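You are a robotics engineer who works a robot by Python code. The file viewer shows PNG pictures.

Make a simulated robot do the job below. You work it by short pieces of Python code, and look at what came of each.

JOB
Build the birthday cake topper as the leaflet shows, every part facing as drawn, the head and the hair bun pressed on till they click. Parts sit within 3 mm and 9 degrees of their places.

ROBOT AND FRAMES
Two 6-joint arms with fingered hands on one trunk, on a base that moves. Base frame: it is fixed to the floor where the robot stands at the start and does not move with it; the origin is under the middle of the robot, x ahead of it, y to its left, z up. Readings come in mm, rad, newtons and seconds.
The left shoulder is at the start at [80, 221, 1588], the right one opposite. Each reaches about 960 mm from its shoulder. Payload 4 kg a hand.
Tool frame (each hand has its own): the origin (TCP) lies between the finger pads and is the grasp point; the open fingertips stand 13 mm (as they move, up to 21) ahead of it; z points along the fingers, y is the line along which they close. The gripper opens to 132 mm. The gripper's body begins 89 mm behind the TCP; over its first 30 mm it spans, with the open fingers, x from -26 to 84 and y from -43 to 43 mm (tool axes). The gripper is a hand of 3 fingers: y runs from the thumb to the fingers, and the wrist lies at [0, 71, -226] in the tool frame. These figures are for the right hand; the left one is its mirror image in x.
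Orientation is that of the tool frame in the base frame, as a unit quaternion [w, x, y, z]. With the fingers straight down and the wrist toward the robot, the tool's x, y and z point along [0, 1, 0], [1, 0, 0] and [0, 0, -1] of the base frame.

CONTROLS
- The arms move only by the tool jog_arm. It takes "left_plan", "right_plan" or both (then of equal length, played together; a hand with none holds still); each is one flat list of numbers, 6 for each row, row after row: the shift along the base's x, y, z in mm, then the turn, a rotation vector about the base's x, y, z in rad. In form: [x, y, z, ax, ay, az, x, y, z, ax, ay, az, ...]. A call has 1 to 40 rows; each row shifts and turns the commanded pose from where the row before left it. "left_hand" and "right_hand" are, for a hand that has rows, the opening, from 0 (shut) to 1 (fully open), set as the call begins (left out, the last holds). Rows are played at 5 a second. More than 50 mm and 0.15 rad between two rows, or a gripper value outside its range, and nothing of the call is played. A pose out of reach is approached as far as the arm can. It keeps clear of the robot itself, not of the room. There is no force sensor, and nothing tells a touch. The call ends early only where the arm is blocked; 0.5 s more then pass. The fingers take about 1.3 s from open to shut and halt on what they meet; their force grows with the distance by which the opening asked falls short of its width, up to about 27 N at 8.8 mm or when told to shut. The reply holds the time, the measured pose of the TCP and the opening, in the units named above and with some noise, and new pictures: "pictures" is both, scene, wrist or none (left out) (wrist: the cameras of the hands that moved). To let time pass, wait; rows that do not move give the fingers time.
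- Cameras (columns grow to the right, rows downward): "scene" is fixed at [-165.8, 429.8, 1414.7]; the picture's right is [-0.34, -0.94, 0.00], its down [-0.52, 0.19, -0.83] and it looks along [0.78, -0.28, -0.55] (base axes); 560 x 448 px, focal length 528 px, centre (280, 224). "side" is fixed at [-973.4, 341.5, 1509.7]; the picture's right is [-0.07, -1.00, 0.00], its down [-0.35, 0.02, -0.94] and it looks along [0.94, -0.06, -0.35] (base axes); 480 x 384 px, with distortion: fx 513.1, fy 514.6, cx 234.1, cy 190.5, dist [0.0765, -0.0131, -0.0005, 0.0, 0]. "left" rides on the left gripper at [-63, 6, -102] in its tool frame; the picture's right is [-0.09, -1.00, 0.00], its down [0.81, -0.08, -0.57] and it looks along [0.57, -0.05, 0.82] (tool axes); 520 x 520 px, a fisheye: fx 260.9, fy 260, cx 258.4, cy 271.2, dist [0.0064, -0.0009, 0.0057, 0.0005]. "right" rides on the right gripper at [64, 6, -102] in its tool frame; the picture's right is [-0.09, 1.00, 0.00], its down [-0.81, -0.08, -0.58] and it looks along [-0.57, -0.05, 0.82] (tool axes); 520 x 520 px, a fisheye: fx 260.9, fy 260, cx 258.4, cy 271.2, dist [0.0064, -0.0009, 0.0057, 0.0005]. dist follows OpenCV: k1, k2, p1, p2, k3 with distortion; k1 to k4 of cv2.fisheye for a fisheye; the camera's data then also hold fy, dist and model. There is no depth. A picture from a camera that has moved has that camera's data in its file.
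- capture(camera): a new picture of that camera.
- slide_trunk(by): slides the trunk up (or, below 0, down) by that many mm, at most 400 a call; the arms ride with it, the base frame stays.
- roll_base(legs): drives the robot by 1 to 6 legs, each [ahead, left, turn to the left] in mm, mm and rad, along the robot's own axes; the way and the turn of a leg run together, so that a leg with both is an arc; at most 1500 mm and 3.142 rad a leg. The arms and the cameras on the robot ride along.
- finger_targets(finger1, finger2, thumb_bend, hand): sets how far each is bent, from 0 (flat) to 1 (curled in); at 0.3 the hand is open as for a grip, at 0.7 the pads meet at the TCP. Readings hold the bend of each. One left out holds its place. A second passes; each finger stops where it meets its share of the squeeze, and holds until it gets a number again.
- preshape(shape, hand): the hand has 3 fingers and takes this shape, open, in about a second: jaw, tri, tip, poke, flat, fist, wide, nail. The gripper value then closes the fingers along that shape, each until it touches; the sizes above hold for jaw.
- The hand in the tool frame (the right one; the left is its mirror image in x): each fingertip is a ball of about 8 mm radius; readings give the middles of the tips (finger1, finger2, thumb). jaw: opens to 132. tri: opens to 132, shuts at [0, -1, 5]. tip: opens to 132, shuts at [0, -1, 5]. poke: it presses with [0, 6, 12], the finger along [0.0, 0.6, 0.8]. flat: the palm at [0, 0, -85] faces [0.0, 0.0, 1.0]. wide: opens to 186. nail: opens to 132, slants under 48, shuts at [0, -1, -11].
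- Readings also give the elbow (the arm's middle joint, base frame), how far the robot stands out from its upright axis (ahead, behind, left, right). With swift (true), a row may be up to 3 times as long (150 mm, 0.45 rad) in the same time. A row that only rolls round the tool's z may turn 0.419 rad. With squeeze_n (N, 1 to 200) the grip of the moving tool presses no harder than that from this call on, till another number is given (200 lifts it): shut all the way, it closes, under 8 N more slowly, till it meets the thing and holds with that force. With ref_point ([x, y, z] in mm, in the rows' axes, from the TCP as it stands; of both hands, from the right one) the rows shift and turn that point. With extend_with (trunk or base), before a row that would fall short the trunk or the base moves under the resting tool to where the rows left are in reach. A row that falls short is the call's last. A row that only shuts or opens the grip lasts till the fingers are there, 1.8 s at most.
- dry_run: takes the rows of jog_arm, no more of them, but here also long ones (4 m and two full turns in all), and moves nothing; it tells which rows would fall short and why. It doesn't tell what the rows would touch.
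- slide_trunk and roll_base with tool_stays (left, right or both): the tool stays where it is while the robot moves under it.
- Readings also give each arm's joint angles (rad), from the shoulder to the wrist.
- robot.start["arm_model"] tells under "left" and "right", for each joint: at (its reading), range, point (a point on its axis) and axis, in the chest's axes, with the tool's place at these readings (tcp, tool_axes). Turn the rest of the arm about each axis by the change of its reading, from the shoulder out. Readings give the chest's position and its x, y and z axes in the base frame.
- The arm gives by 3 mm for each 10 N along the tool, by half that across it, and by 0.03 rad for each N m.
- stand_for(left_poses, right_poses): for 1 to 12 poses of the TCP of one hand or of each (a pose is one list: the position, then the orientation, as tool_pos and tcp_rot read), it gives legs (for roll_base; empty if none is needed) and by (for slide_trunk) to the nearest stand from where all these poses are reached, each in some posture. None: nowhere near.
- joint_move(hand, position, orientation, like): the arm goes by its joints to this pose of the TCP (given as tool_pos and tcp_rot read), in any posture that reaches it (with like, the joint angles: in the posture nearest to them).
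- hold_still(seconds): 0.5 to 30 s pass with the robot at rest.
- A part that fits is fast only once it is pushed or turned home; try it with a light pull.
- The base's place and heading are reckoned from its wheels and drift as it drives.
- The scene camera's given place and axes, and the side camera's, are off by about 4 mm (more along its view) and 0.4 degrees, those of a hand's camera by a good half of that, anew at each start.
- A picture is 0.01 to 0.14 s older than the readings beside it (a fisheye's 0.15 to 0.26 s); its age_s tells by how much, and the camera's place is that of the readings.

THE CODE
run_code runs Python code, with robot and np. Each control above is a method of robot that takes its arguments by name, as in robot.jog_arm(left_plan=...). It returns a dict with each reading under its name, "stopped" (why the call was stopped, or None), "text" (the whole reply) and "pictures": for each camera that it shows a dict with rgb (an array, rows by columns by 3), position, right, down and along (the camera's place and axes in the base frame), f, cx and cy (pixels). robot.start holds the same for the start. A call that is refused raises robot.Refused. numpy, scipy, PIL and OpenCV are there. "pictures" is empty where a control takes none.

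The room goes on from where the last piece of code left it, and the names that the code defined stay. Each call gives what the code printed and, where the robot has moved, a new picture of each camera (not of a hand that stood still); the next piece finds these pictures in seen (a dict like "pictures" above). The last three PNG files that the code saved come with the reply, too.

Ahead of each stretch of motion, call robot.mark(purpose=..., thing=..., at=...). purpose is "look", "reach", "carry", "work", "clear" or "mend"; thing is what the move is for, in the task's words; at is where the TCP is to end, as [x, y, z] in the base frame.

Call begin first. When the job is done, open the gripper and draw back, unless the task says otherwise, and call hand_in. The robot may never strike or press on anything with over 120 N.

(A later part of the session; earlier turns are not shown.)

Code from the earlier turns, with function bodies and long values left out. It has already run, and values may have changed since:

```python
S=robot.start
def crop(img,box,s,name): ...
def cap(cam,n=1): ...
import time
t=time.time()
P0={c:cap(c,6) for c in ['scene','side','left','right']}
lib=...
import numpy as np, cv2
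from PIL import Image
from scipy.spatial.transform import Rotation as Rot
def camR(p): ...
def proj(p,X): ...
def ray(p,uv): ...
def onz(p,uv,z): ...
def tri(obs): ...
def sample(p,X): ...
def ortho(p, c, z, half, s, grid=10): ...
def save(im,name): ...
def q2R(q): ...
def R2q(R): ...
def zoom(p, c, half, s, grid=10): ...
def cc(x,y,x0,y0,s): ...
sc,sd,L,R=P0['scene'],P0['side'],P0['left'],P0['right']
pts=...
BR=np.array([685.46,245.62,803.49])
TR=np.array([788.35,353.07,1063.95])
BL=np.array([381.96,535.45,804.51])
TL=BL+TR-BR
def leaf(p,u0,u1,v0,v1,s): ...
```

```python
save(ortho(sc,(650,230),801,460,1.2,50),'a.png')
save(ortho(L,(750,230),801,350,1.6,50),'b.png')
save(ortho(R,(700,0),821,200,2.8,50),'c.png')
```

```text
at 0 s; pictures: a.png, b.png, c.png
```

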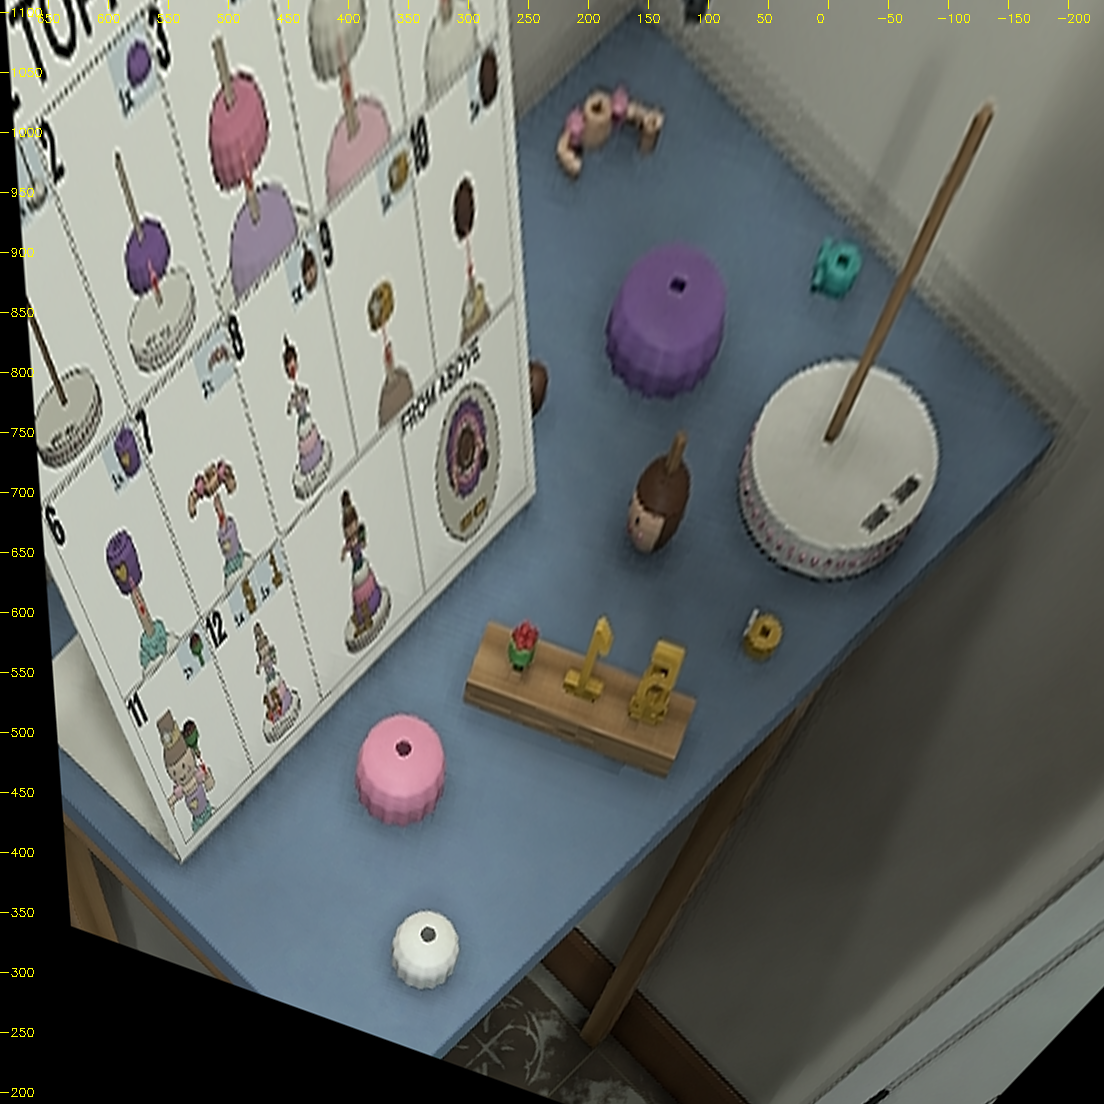

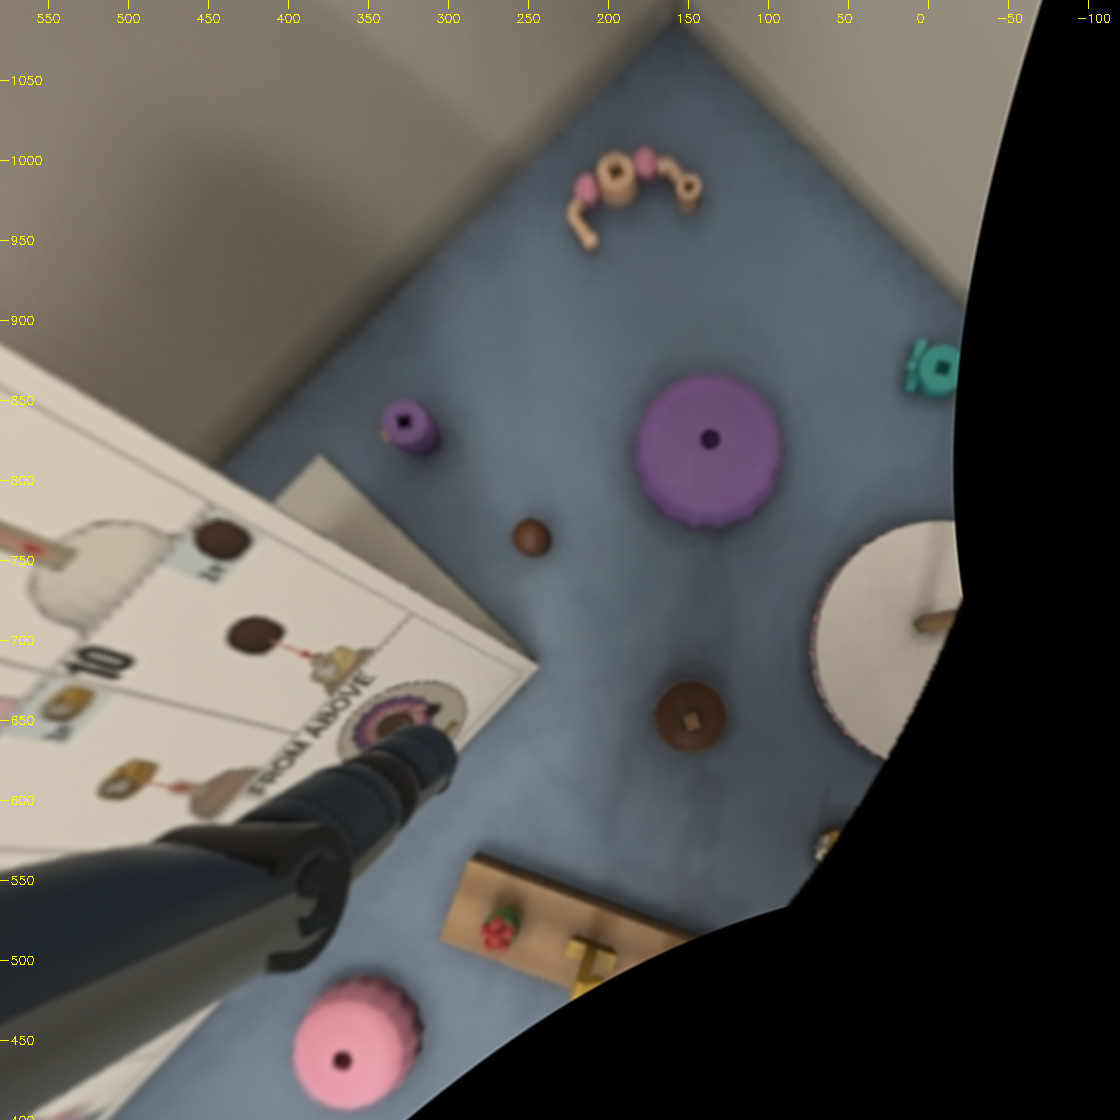

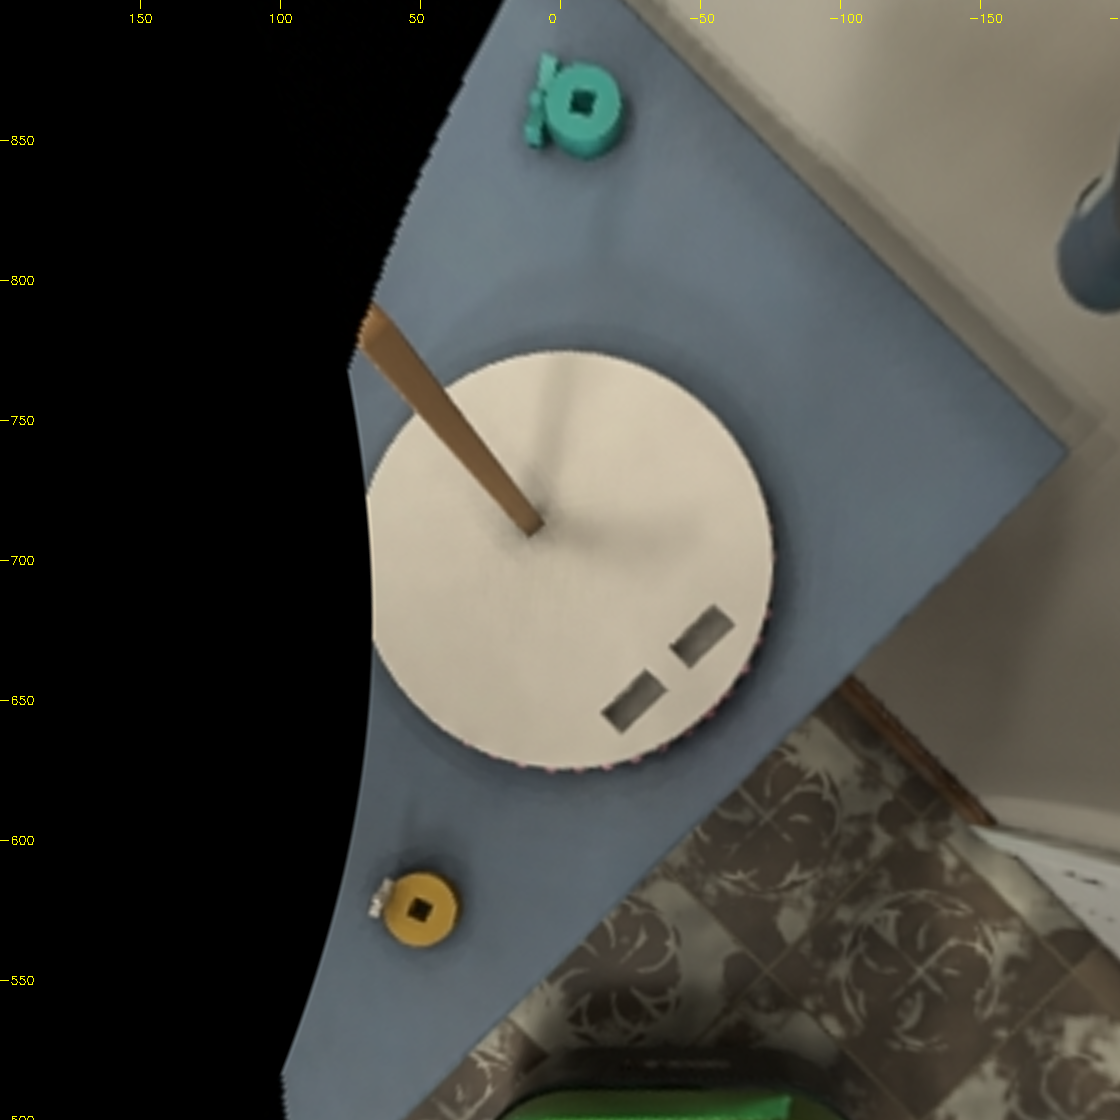

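```python
save(zoom(sc,(225,95),100,6),'a.png')
save(zoom(sc,(415,80),90,6),'b.png')
im=zoom(L,(160,130),130,4,20); im=np.clip(im*1.5,0,255).astype(np.uint8); save(im,'c.png')
```

```text
at 0 s; pictures: a.png, b.png, c.png
```

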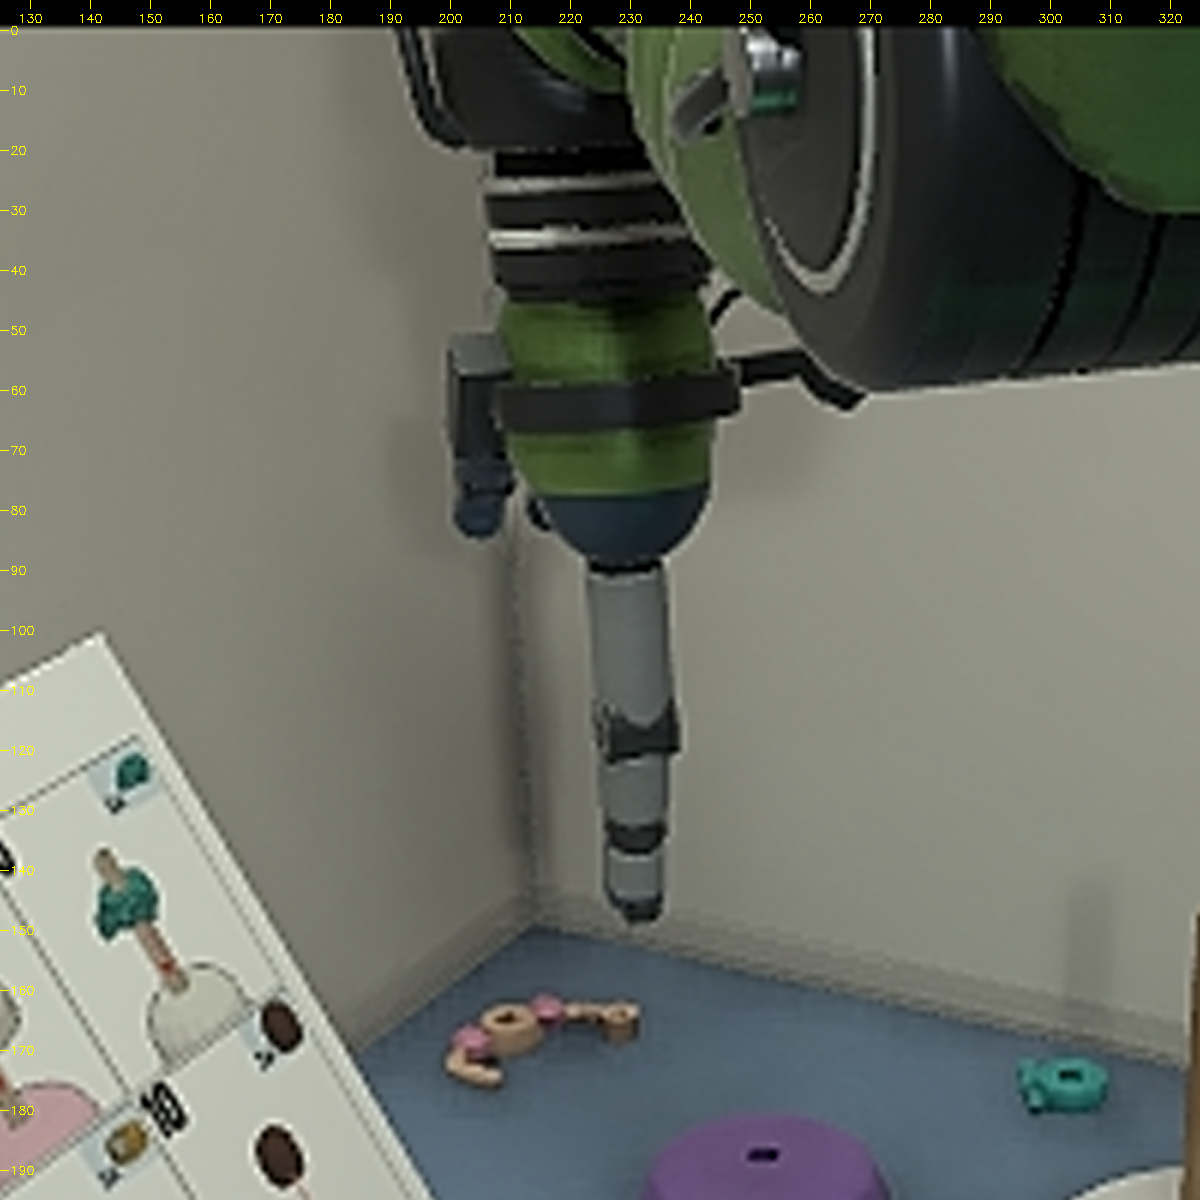

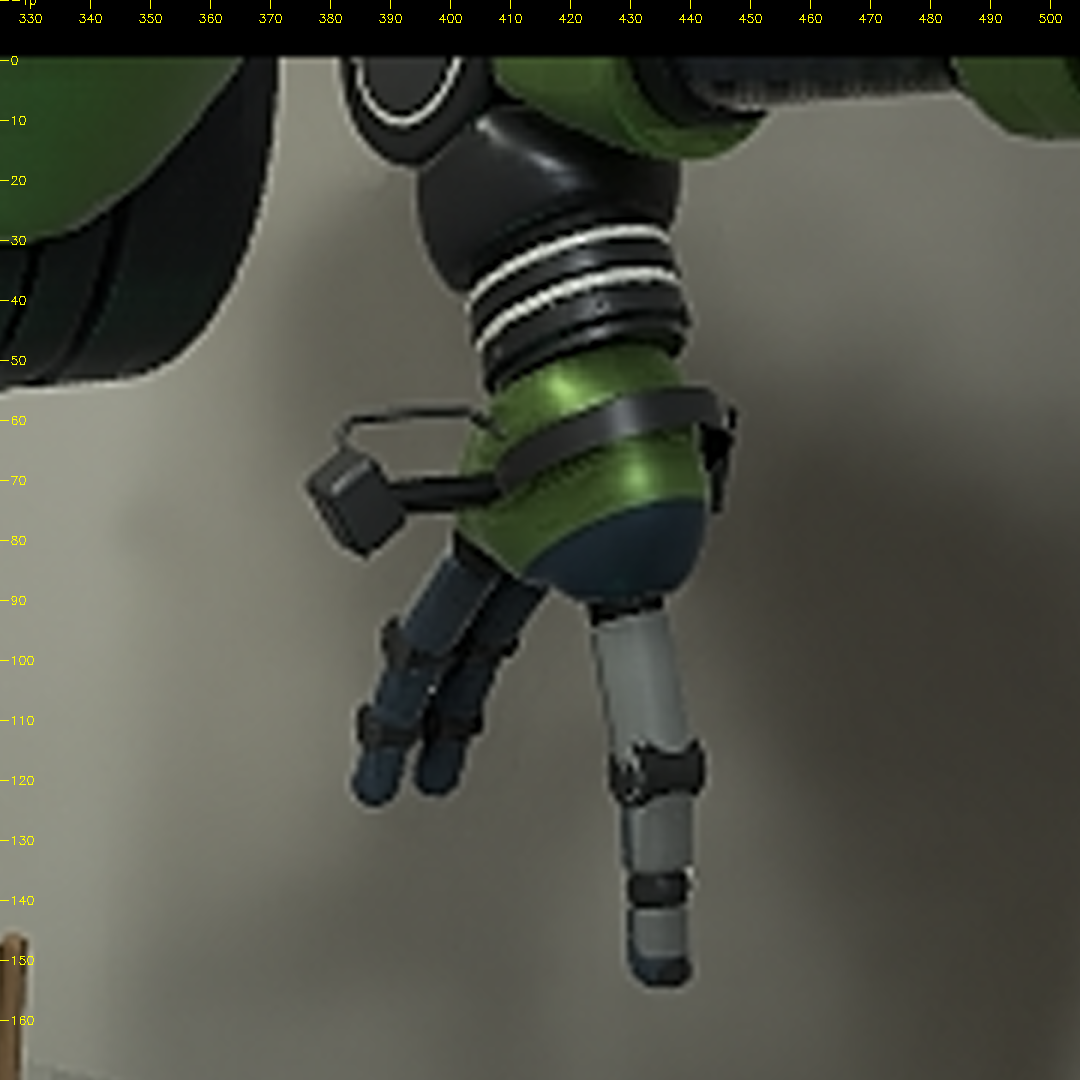

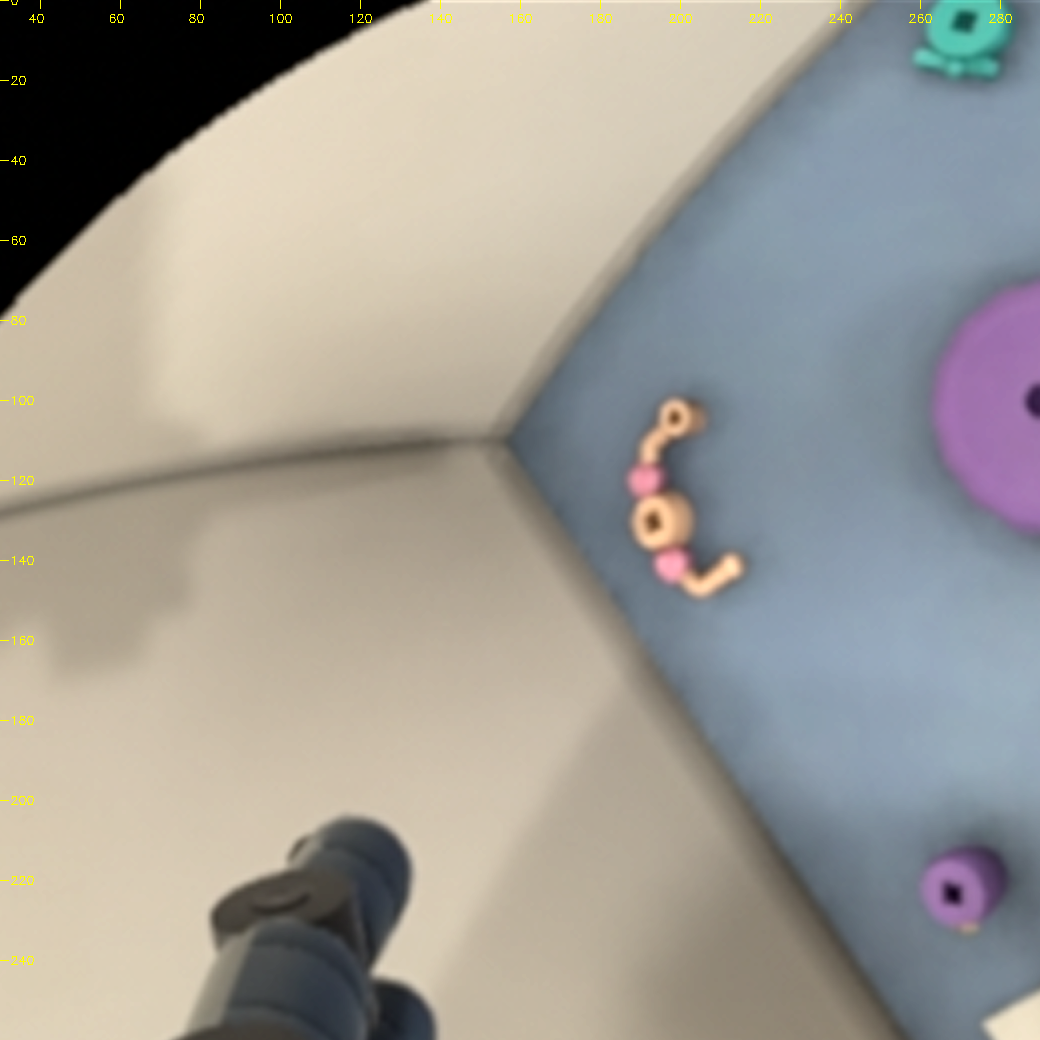

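```python
im=ortho(R,(600,0),0,500,1.1,50); save(np.clip(im*2.2,0,255).astype(np.uint8),'a.png')
im=ortho(sc,(700,0),0,500,1.1,50); save(np.clip(im*2.2,0,255).astype(np.uint8),'b.png')
im=zoom(sd,(250,300),130,4,20); save(np.clip(im*1.8,0,255).astype(np.uint8),'c.png')
kin=r'''
from scipy.optimize import least_squares
AM=robot.start['arm_model']
def fk(hand,q,all=False):
    m=AM[hand]; Rm=np.eye(3); t=np.zeros(3); pts=[]
    for i in range(7):
        a=np.array(m['axis'][i]); p=np.array(m['point'][i])
        pts.append(Rm@p+t)
        if np.linalg.norm(a)<.5: continue
        Ri=Rot.from_rotvec(a/np.linalg.norm(a)*(q[i]-m['at'][i])).as_matrix()
        t=t+Rm@(p-Ri@p); Rm=Rm@Ri
    P=Rm@np.array(m['tcp'])+t; T=Rm@np.array(m['tool_axes']).T
    return (P,T,np.array(pts)) if all else (P,T)
IDX=[0,1,3,4,5,6]
def Rz(a): return Rot.from_rotvec([0,0,np.radians(a)]).as_matrix()
def down(psi,tx=0,ty=0):
    # fingers down, tool y toward heading psi (deg); then tilts about tool x and y
    R0=np.array([[0,1,0],[1,0,0],[0,0,-1.]]).T
    return Rz(psi)@R0@Rot.from_rotvec([np.radians(tx),0,0]).as_matrix()@Rot.from_rotvec([0,np.radians(ty),0]).as_matrix()
def ik(hand,P,T,chest,q0,bounded=True):
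    cp,cR=chest
    Pc=cR.T@(np.array(P)-cp); Tc=cR.T@T
    rg=np.array(AM[hand]['range'])[IDX]
    def f(x):
        q=np.zeros(7); q[IDX]=x; p,t=fk(hand,q)
        return np.r_[p-Pc,300*Rot.from_matrix(t@Tc.T).as_rotvec()]
    x0=np.array(q0)[IDX]
    if bounded: s=least_squares(f,np.clip(x0,rg[:,0]+1e-3,rg[:,1]-1e-3),bounds=(rg[:,0],rg[:,1]),max_nfev=60)
    else: s=least_squares(f,x0,max_nfev=60)
    q=np.zeros(7); q[IDX]=s.x
    return q,np.linalg.norm(s.fun)
def chest_of(r): return np.array(r['chest position']),np.array(r['chest axes']).T
'''
open('kin.py','w').write(kin); exec(kin)
ch=chest_of(S)
for h in ['left','right']:
    p,t,pts=fk(h,S[h+'_joint angles'],True)
    print(ch[1]@p+ch[0],S[h+'_tool_pos'],R2q(ch[1]@t),S[h+'_tcp_rot']); print(pts@ch[1].T+ch[0])
print(q2R(S['right_tcp_rot']),down(0))
```

```text
[ 724.91  219.84 1060.12] [728.7, 221.2, 1056.4] [np.float64(0.17560700673586005), np.float64(0.6849597594161382), np.float64(0.6849440202537631), np.float64(0.17562458906562664)] [0.175, 0.685, 0.686, 0.174]
[[  80.59  219.83 1691.56]
 [  80.6   219.9  1587.96]
 [ 147.67  219.87 1497.61]
 [ 334.68  219.82 1309.52]
 [ 446.18  219.91 1278.13]
 [ 678.33  219.81 1291.82]
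 [ 664.72  219.89 1223.18]]
[ 619.85 -123.03 1010.02] [623.4, -122.5, 1006.9] [np.float64(0.0007430858998776474), np.float64(0.7065073965253315), np.float64(0.7077052276357544), np.float64(0.00023928094060930174)] [-0.001, 0.707, 0.707, -0.001]
[[  80.58 -221.77 1691.59]
 [  80.6  -221.8  1587.99]
 [ 159.61 -208.93 1508.91]
 [ 370.31 -174.74 1351.54]
 [ 466.87 -159.05 1289.38]
 [ 690.23 -122.71 1235.75]
 [ 645.32 -122.83 1182.03]]
[[ 0.  1. -0.]
 [ 1.  0.  0.]
 [ 0. -0. -1.]] [[ 0.  1.  0.]
 [ 1.  0.  0.]
 [ 0.  0. -1.]]
at 0 s; pictures: a.png, b.png, c.png
```

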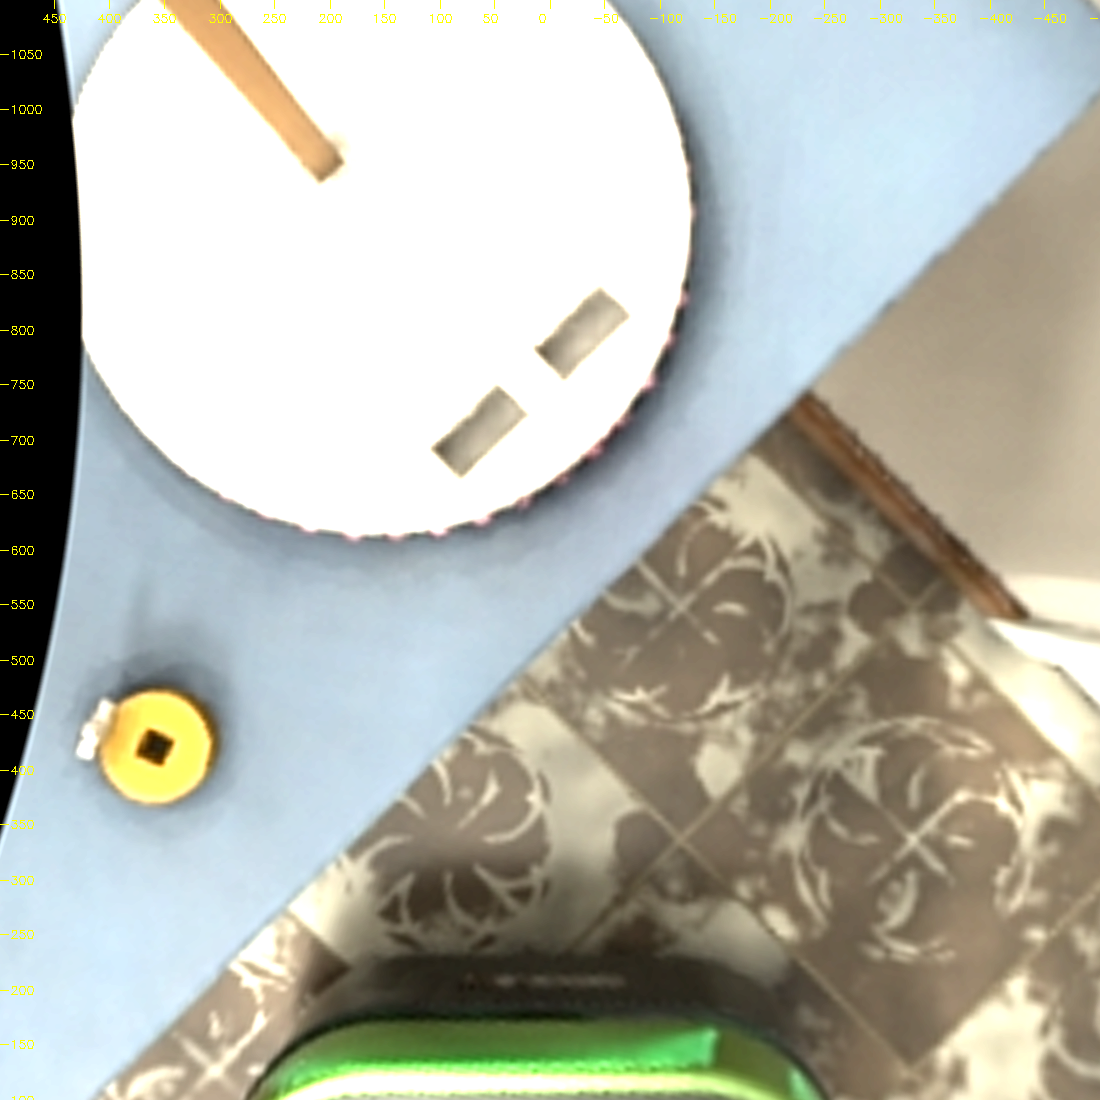

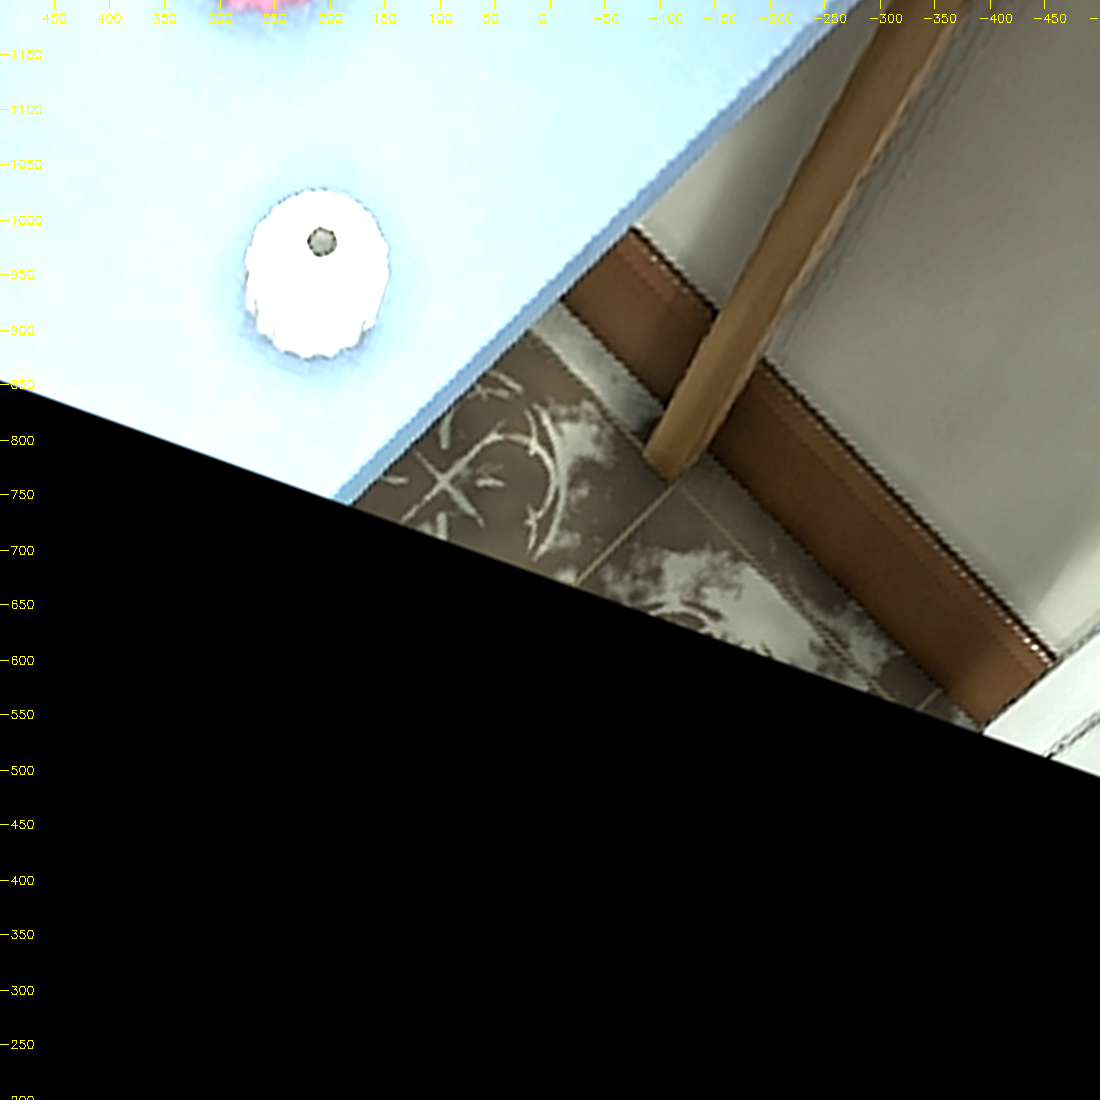

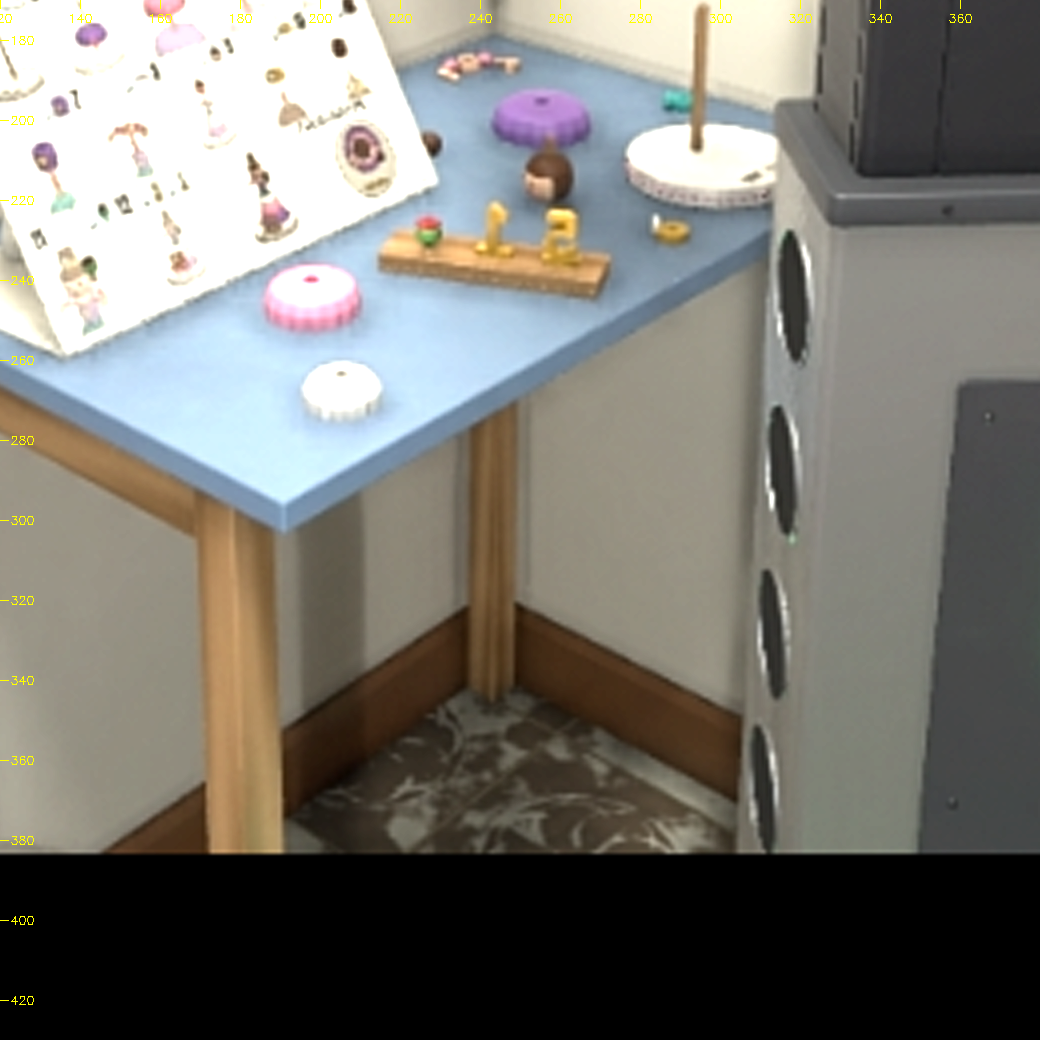

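```python
for i in range(4):
    r=robot.capture(camera='left'); p=r['pictures']['left']; print(list(r.keys()),p['position'],p['along']*100,p['right']*100)
print('FL',onz(sd,(191,297.5),801),'BR',onz(L,(157,110),801),onz(sc,(214,149.5),801),'FR',onz(R,cc(793,848,160,0,4),801))
print('legs',onz(sc,(340,412),0),onz(sd,(243,345),0))
a=np.hstack([zoom(sc,(253,194),28,10,5),zoom(sc,(190,328),28,10,5)])
b=np.hstack([zoom(sd,(255,199),17.5,16,5),zoom(sd,(198,244),17.5,16,5)])
save(np.vstack([a,b]),'a.png')
a=np.hstack([zoom(sc,(265,272),20,14,5),zoom(sc,(297,272),20,14,5)])
b=np.hstack([zoom(sc,(234,275),20,14,5),zoom(sc,(271,229),20,14,5)])
save(np.vstack([a,b]),'b.png')
a=np.hstack([zoom(sc,(327,155),20,14,5),zoom(R,(388,18),20,14,5)])
b=np.hstack([zoom(R,(453,79),20,14,5),zoom(R,(197,22),20,14,5)])
save(np.vstack([a,b]),'c.png')
```

```text
['stopped', 'text', 'taken', 'pictures'] [ 684.   157.4 1147.4] [ 34.38  57.17 -74.49] [-87.51  -9.27 -47.5 ]
['stopped', 'text', 'taken', 'pictures'] [ 684.   157.4 1147.4] [ 34.38  57.17 -74.49] [-87.51  -9.27 -47.5 ]
['stopped', 'text', 'taken', 'pictures'] [ 684.   157.4 1147.4] [ 34.38  57.17 -74.49] [-87.51  -9.27 -47.5 ]
['stopped', 'text', 'taken', 'pictures'] [ 684.   157.4 1147.4] [ 34.38  57.17 -74.49] [-87.51  -9.27 -47.5 ]
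FL [163.97 376.49 801.  ] BR [1086.85  157.01  801.  ] [1102.81  159.91  801.  ] FR [ 747.22 -190.05  801.  ]
legs [ 766.57 -107.53    0.  ] [1027.33  168.44    0.  ]
at 0 s; pictures: a.png, b.png, c.png
```

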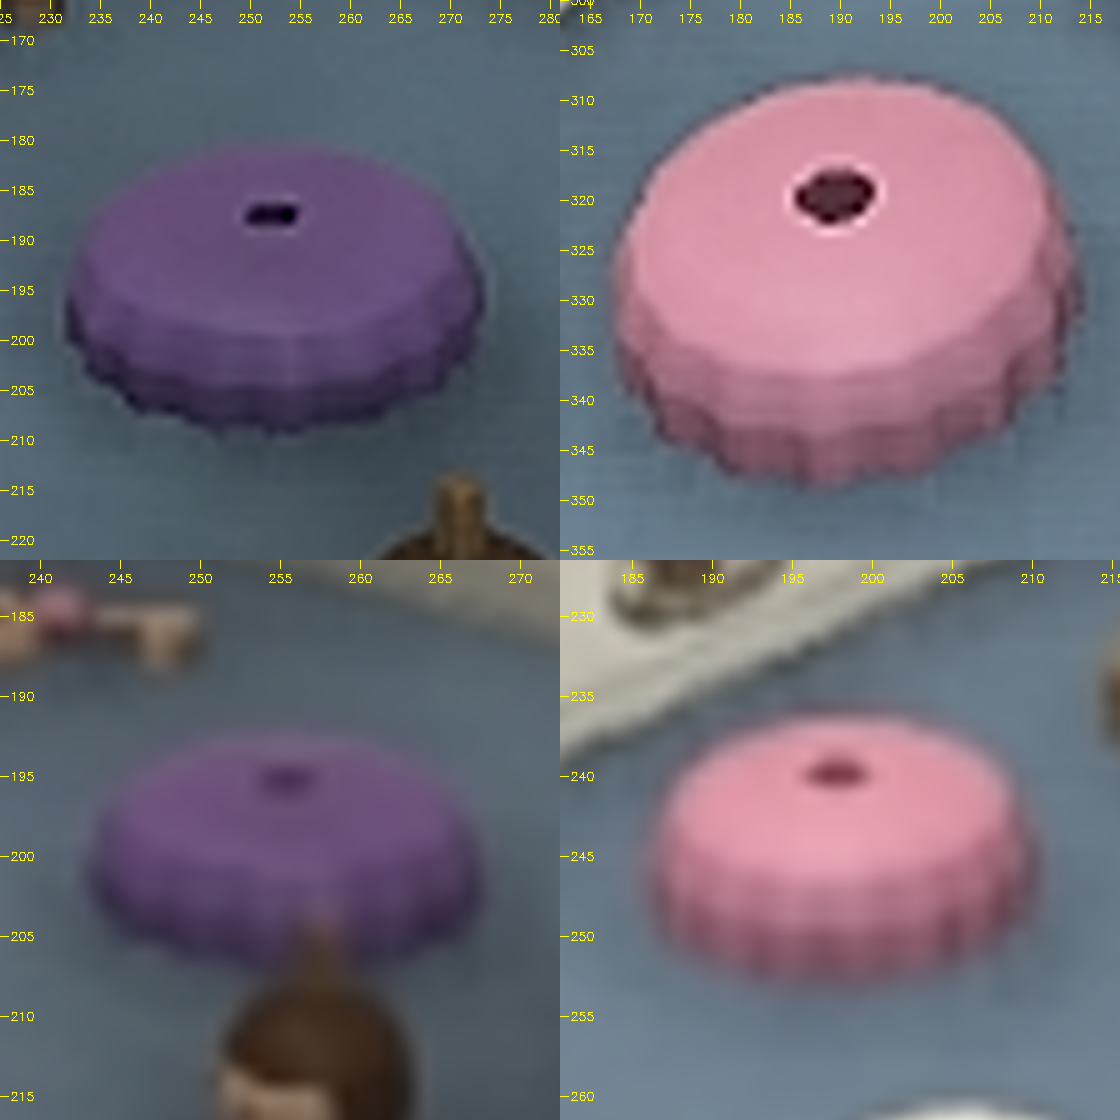

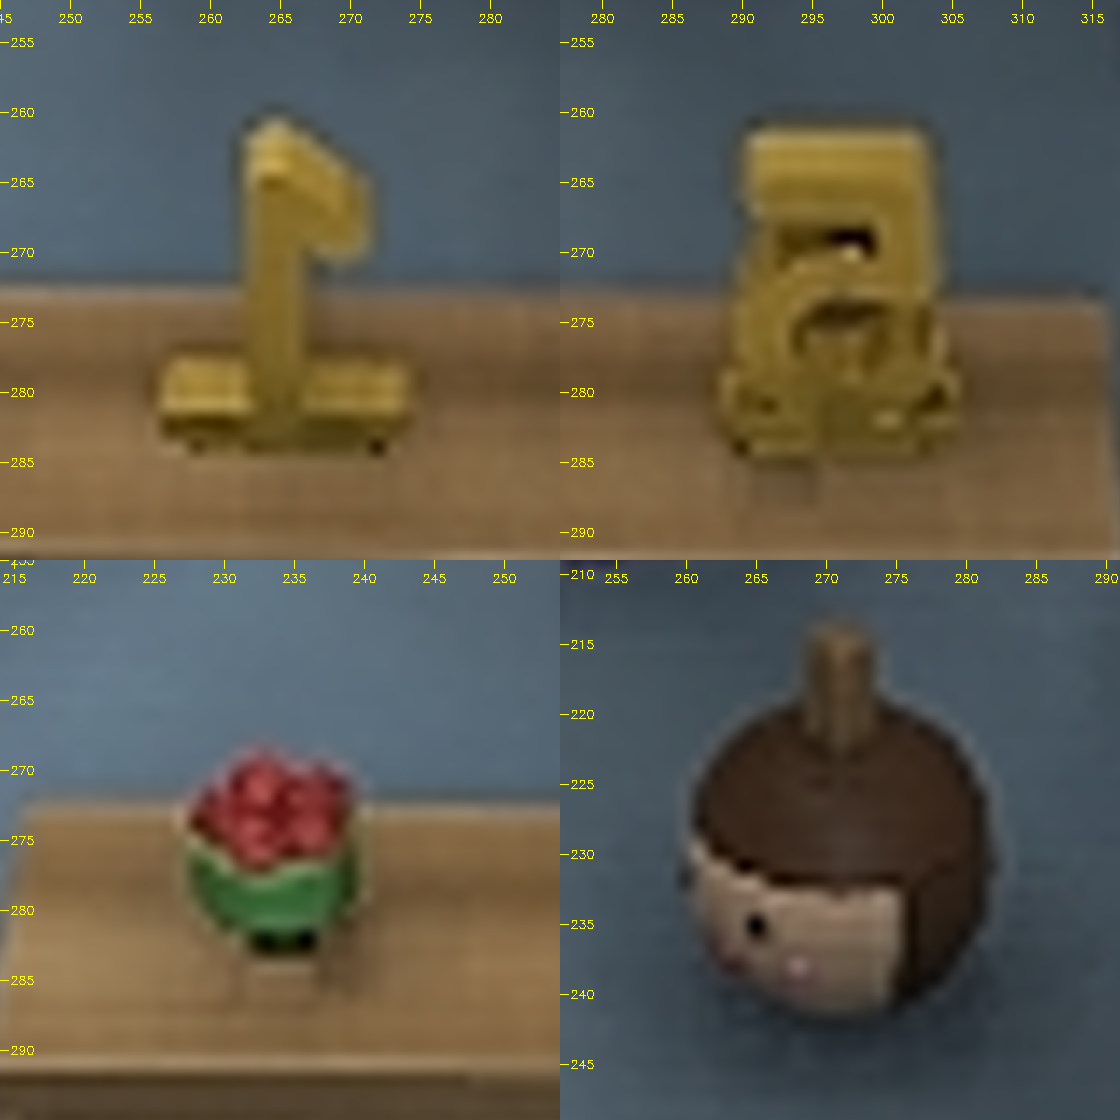

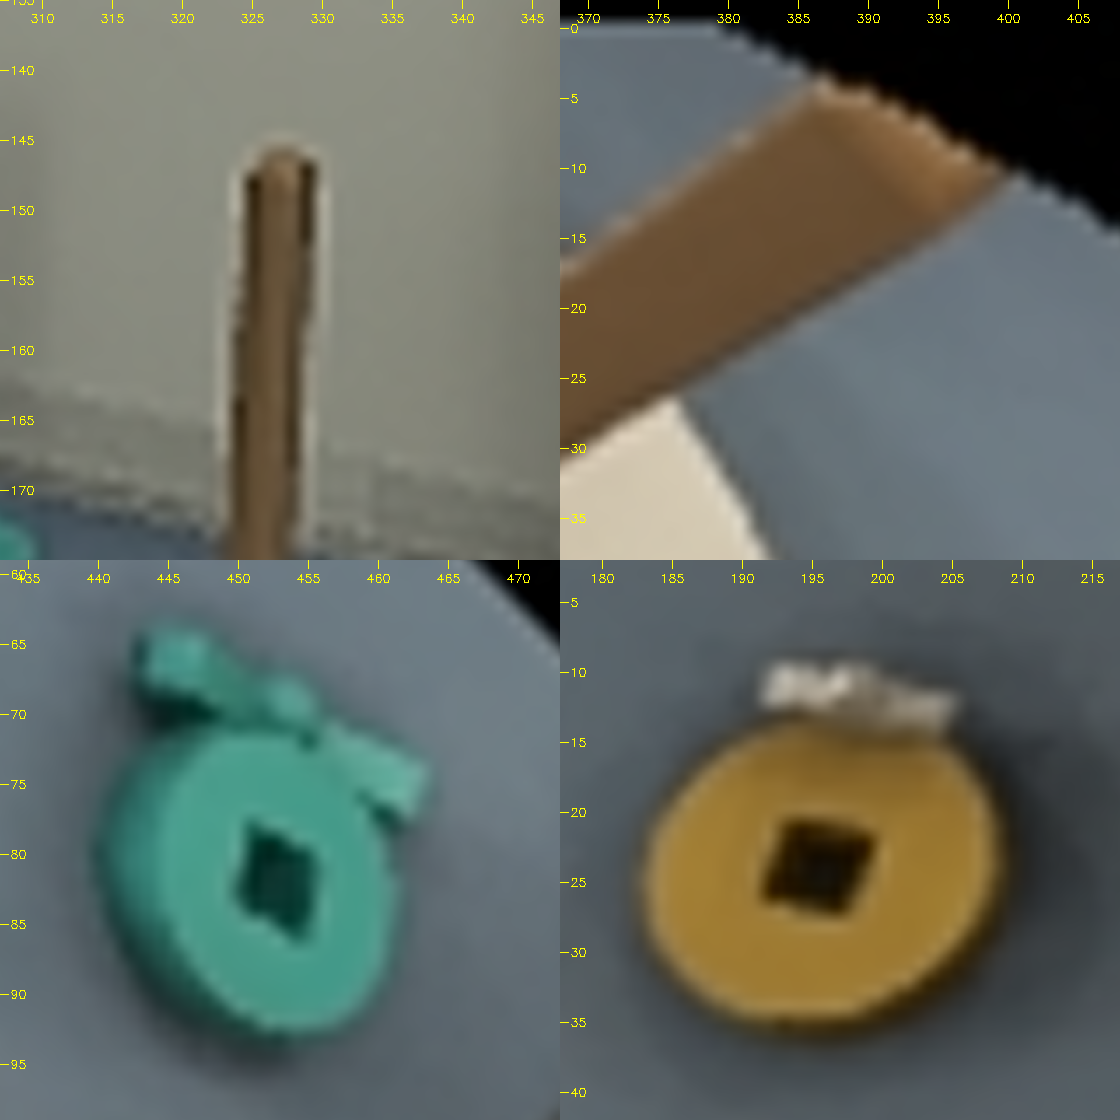

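```python
pl=r'''
from scipy.spatial.transform import Slerp
ED=np.array([np.cos(np.radians(45.7)),np.sin(np.radians(45.7)),0]); EN=np.array([-ED[1],ED[0],0])
N_EDGE=np.dot([747,-190,0],EN); V_FRONT=np.dot([747,-190,0],ED); V_BACK=np.dot([1088,158,0],ED); N_LEFT=np.dot([164,376.5,0],EN)
ZT=801.
def seg(a,b,r0,r1=None,n=None):
    a=np.array(a,float); b=np.array(b,float); r1=r0 if r1 is None else r1
    n=n or max(2,int(np.linalg.norm(b-a)/(0.7*min(r0,r1)))+1)
    return [np.r_[a+(b-a)*t,r0+(r1-r0)*t] for t in np.linspace(0,1,n)]
def hand_spheres(hand,op):
    s=[];nm=[]
    def add(l,n): s.extend(l); nm.extend([n]*len(l))
    for z in (-108,-125): add(seg([0,-20,z],[0,22,z],27),'body')
    add(seg([-30,-8,-122],[-30,14,-122],10),'clamp')
    add(seg([30,6,-112],[66,6,-108],8),'camarm'); add([np.r_[68,6,-106,19]],'cam')
    add(seg([0,8,-150],[0,71,-226],36,44),'wrist')
    h=op/2+8
    for x,sg in ((12,1),(-12,1),(0,-1)):
        k=[x,sg*(h*0.62+22),-42]
        add(seg([x,sg*30,-88],k,11),'finger'); add(seg(k,[x,sg*h,4.5],10,8),'tip')
    s=np.array(s)
    if hand=='left': s[:,0]*=-1
    return s,nm
def body_spheres(hand,q,P,T,chest,op):
    s,nm=hand_spheres(hand,op); W=np.c_[s[:,:3]@T.T+P,s[:,3]]
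    _,_,pts=fk(hand,q,True); pts=pts@chest[1].T+chest[0]
    ax=np.cross(pts[5]-pts[3],pts[6]-pts[5]); ax/=np.linalg.norm(ax)+1e-9
    ex=[(seg(pts[1],pts[3],65),'upper'),(seg(pts[3],pts[5],62,44),'fore'),(seg(pts[5]-38*ax,pts[5]+38*ax,32),'j6')]
    nm=list(nm)
    for l,n in ex: W=np.vstack([W,l]); nm+= [n]*len(l)
    return W,nm
def d_box(X,o,axes,lo,hi):
    c=(X-o)@np.array(axes).T; d=np.maximum(np.array(lo)-c,c-np.array(hi))
    return np.linalg.norm(np.maximum(d,0),axis=1)+np.minimum(d.max(1),0)
def d_cyl(X,c,r,z0,z1):
    d=np.c_[np.hypot(X[:,0]-c[0],X[:,1]-c[1])-r,np.maximum(z0-X[:,2],X[:,2]-z1)]
    return np.linalg.norm(np.maximum(d,0),axis=1)+np.minimum(d.max(1),0)
CYL={'plate':((700,-1),76,801,821),'post':((712,12),5,821,954),'purple':((815,140),44,801,831),'pink':((455,356),36,801,829),'white':((322,336),27,801,825),
 'sash':((866,-6),17,801,813),'bodice':((822,315),14,801,828),'arms':((974,190),45,801,818),'head':((655,150),21,801,862),'tiara':((573,55),15,801,814),
 'bun':((762,247),12,801,824),'bouquet':((535,260),11,801,845),'one':((515,210),15,801,862),'five':((495,155),15,801,862)}
OFF=np.zeros(3)
def clear(W,nm,skip=(),other=None):
    X=W[:,:3]-OFF; r=W[:,3]; out={}
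    e1=(BL-BR)/np.linalg.norm(BL-BR); e2=(TR-BR)/np.linalg.norm(TR-BR); e3=np.cross(e1,e2)
    D={'wallR':X@EN-(N_EDGE-12),'wallB':(V_BACK+12)-X@ED,
       'table':d_box(X,np.zeros(3),[EN,ED,[0,0,1]],[N_EDGE,V_FRONT,700],[N_LEFT,V_BACK,ZT]),
       'leaflet':d_box(X,BR,[e1,e2,e3],[0,0,-3],[420,301,3])}
    for k,(c,rr,z0,z1) in CYL.items(): D[k]=d_cyl(X,c,rr,z0,z1)
    if other is not None: D['other']=(np.linalg.norm(W[:,None,:3]-other[None,:,:3],axis=2)-other[None,:,3]).min(1)
    for k,d in D.items():
        if k in skip: continue
        d=d-r; i=d.argmin(); out[k]=(d[i],nm[i])
    return out
def interp(P0,T0,wps,step=45,rot=0.14):
    # wps: (P,T[,n rows]); straight pieces
    out=[]; P,T=np.array(P0,float),T0
    for w in wps:
        P1,T1=np.array(w[0],float),w[1]
        rv=Rot.from_matrix(T1@T.T).as_rotvec()
        n=max(1,int(np.ceil(np.linalg.norm(P1-P)/step)),int(np.ceil(np.linalg.norm(rv)/rot)))
        if len(w)>2: n=max(n,w[2])
        for i in range(1,n+1): out.append((P+(P1-P)*i/n,Rot.from_rotvec(rv*i/n).as_matrix()@T))
        P,T=P1,T1
    return out
def rows_of(P0,T0,path):
    rows=[]; P,T=np.array(P0,float),T0
    for P1,T1 in path:
        rows+=list(P1-P)+list(Rot.from_matrix(T1@T.T).as_rotvec()); P,T=P1,T1
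    return [float(x) for x in rows]
def check(hand,path,q0,chest,op,skip=(),other=None,thr=40,verbose=True):
    q=np.array(q0); best={}; qs=[]; worst=0
    for i,(P,T) in enumerate(path):
        q,e=ik(hand,P,T,chest,q); qs.append(q); worst=max(worst,e)
        W,nm=body_spheres(hand,q,P,T,chest,op)
        for k,(d,n) in clear(W,nm,skip,other).items():
            if k not in best or d<best[k][0]: best[k]=(d,n,i)
    qs=np.array(qs); rg=np.array(AM[hand]['range'])
    mg=np.minimum(qs-rg[:,0],rg[:,1]-qs)[:,IDX].min(0)
    if verbose:
        print(hand,'rows',len(path),'ikerr %.1f'%worst,'q_end',qs[-1][IDX],'margin',mg,'maxstep %.2f'%(np.abs(np.diff(np.vstack([q0,qs]),axis=0)).max()))
        print('   ',['%s %.0f %s@%d'%(k,*v) for k,v in sorted(best.items(),key=lambda kv:kv[1][0]) if v[0]<thr])
    return qs[-1],W
def chest_at(x,y,z,hd=0): return np.array([x,y,0])+Rz(hd)@np.array([8,1,0])+[0,0,z],Rz(hd)
'''
open('pl.py','w').write(pl); exec(pl)
print(N_EDGE,V_FRONT,V_BACK,N_LEFT)
qL=np.array(S['left_joint angles']); qR=np.array(S['right_joint angles'])
def dcam(hand,psi,t): return down(psi,0,t if hand=='left' else -t)   # camera side lowered by t
T=dcam('left',-90,25); print(T@np.array([-63,6,-102]),T@np.array([0,71,-226]))
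for z in (1350,1300,1250):
  ch=chest_at(0,0,z); print('--- trunk',z)
  for name,P,psi,t,op in [('purple',(815,140,819),-90,25,105),('post hi',(712,12,985),-90,25,88),('post lo',(712,12,839),-90,25,88),('pink',(455,356,819),-90,25,90),('white',(322,336,817),-90,0,70),('white',(322,336,817),-60,0,70),('white post',(712,12,985),-90,0,54),('white post',(712,12,985),-120,0,54)]:
    print(name,psi,end=' '); check('left',[(np.array(P,float),dcam('left',psi,t))],np.array([0,.6,0,1,-.7,-1.5,-1.3]),ch,op,skip=('table',name.split()[0] if 'post' not in name else ''))
```

```text
-667.3213763085818 385.73459881325164 872.9552824741247 145.57974663736107
[-100.2    -6.     65.82] [-95.51 -71.   204.83]
--- trunk 1350
purple -90 left rows 1 ikerr 10.0 q_end [-0.23  1.    0.21 -0.87 -1.15 -0.83] margin [1.63 1.16 0.18 1.99 0.86 2.17] maxstep 0.79
    ['head 24 cam@0', 'post 30 j6@0']
post hi -90 left rows 1 ikerr 0.0 q_end [-0.48  0.71  1.26 -0.85 -1.86 -1.23] margin [1.38 1.46 1.22 2.02 0.15 1.77] maxstep 0.48
    []
post lo -90 left rows 1 ikerr 0.0 q_end [-0.48  0.66  0.91 -0.8  -1.59 -0.94] margin [1.38 1.5  0.88 2.06 0.42 2.07] maxstep 0.48
    ['plate 1 tip@0', 'post 11 clamp@0']
pink -90 left rows 1 ikerr 0.0 q_end [ 0.23 -0.25  2.06 -0.61 -1.29 -1.62] margin [1.64 0.9  0.5  2.25 0.72 1.38] maxstep 1.06
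    ['leaflet 30 tip@0']
white -90 left rows 1 ikerr 0.0 q_end [ 0.18 -0.36  2.2  -0.69 -1.67 -1.89] margin [1.69 0.79 0.36 2.17 0.34 1.12] maxstep 1.20
    []
white -60 left rows 1 ikerr 0.7 q_end [ 0.19 -0.26  2.12 -0.74 -2.01 -1.52] margin [1.67 0.89 0.44 2.13 0.   1.49] maxstep 1.12
    []
white post -90 left rows 1 ikerr 0.0 q_end [-0.42  1.06  0.65 -0.68 -1.95 -1.33] margin [1.45 1.11 0.62 2.18 0.06 1.67] maxstep 0.46
    ['post 32 tip@0']
white post -120 left rows 1 ikerr 0.0 q_end [-0.43  0.89  0.98 -0.7  -1.74 -1.84] margin [1.44 1.28 0.95 2.16 0.26 1.16] maxstep 0.54
    ['post 32 tip@0']
--- trunk 1300
purple -90 left rows 1 ikerr 0.0 q_end [-0.23  0.91  0.53 -0.81 -1.32 -1.02] margin [1.63 1.25 0.5  2.06 0.69 1.98] maxstep 0.47
    ['post 19 j6@0', 'head 24 cam@0']
post hi -90 left rows 1 ikerr 0.0 q_end [-0.48  0.76  1.32 -0.87 -1.93 -1.32] margin [1.38 1.4  1.25 1.99 0.08 1.69] maxstep 0.48
    []
post lo -90 left rows 1 ikerr 0.0 q_end [-0.48  0.66  1.07 -0.81 -1.69 -1.04] margin [1.38 1.51 1.03 2.05 0.32 1.96] maxstep 0.48
    ['plate 1 tip@0', 'post 11 clamp@0']
pink -90 left rows 1 ikerr 0.0 q_end [ 0.23 -0.22  2.19 -0.6  -1.41 -1.71] margin [1.64 0.93 0.38 2.27 0.59 1.29] maxstep 1.19
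    ['leaflet 30 tip@0']
white -90 left rows 1 ikerr 0.0 q_end [ 0.18 -0.32  2.33 -0.71 -1.79 -1.99] margin [1.69 0.83 0.24 2.16 0.22 1.01] maxstep 1.33
    []
white -60 left rows 1 ikerr 25.1 q_end [ 0.24 -0.27  2.25 -0.75 -2.01 -1.63] margin [1.63 0.88 0.31 2.11 0.   1.37] maxstep 1.25
    []
white post -90 left rows 1 ikerr 6.5 q_end [-0.42  1.11  0.67 -0.71 -2.01 -1.4 ] margin [1.45 1.05 0.64 2.16 0.   1.6 ] maxstep 0.51
    ['post 32 tip@0']
white post -120 left rows 1 ikerr 0.0 q_end [-0.43  0.93  1.05 -0.72 -1.82 -1.91] margin [1.44 1.23 1.01 2.14 0.18 1.09] maxstep 0.61
    ['post 32 tip@0']
--- trunk 1250
purple -90 left rows 1 ikerr 0.0 q_end [-0.23  0.87  0.76 -0.78 -1.45 -1.15] margin [1.63 1.29 0.73 2.08 0.56 1.85] maxstep 0.27
    ['post 18 j6@0', 'head 24 cam@0']
post hi -90 left rows 1 ikerr 0.0 q_end [-0.48  0.82  1.36 -0.91 -1.99 -1.4 ] margin [1.38 1.34 1.21 1.96 0.02 1.6 ] maxstep 0.49
    []
post lo -90 left rows 1 ikerr 0.0 q_end [-0.48  0.68  1.18 -0.83 -1.78 -1.14] margin [1.38 1.49 1.15 2.04 0.22 1.86] maxstep 0.48
    ['plate 1 tip@0', 'post 11 clamp@0']
pink -90 left rows 1 ikerr 0.0 q_end [ 0.23 -0.17  2.3  -0.59 -1.55 -1.8 ] margin [1.64 0.98 0.27 2.28 0.46 1.2 ] maxstep 1.30
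    ['leaflet 30 tip@0']
white -90 left rows 1 ikerr 0.0 q_end [ 0.18 -0.26  2.44 -0.74 -1.92 -2.11] margin [1.69 0.89 0.13 2.12 0.09 0.89] maxstep 1.44
    []
white -60 left rows 1 ikerr 49.7 q_end [ 0.28 -0.28  2.37 -0.77 -2.01 -1.74] margin [1.59 0.87 0.19 2.1  0.   1.27] maxstep 1.37
    []
white post -90 left rows 1 ikerr 19.3 q_end [-0.42  1.27  0.5  -0.71 -2.01 -1.4 ] margin [1.45 0.9  0.47 2.16 0.   1.6 ] maxstep 0.67
    ['post 32 tip@0']
white post -120 left rows 1 ikerr 0.0 q_end [-0.43  0.99  1.08 -0.74 -1.89 -1.98] margin [1.44 1.17 1.04 2.12 0.11 1.03] maxstep 0.68
    ['post 32 tip@0']
at 0 s; pictures: none, as the robot has not moved
```

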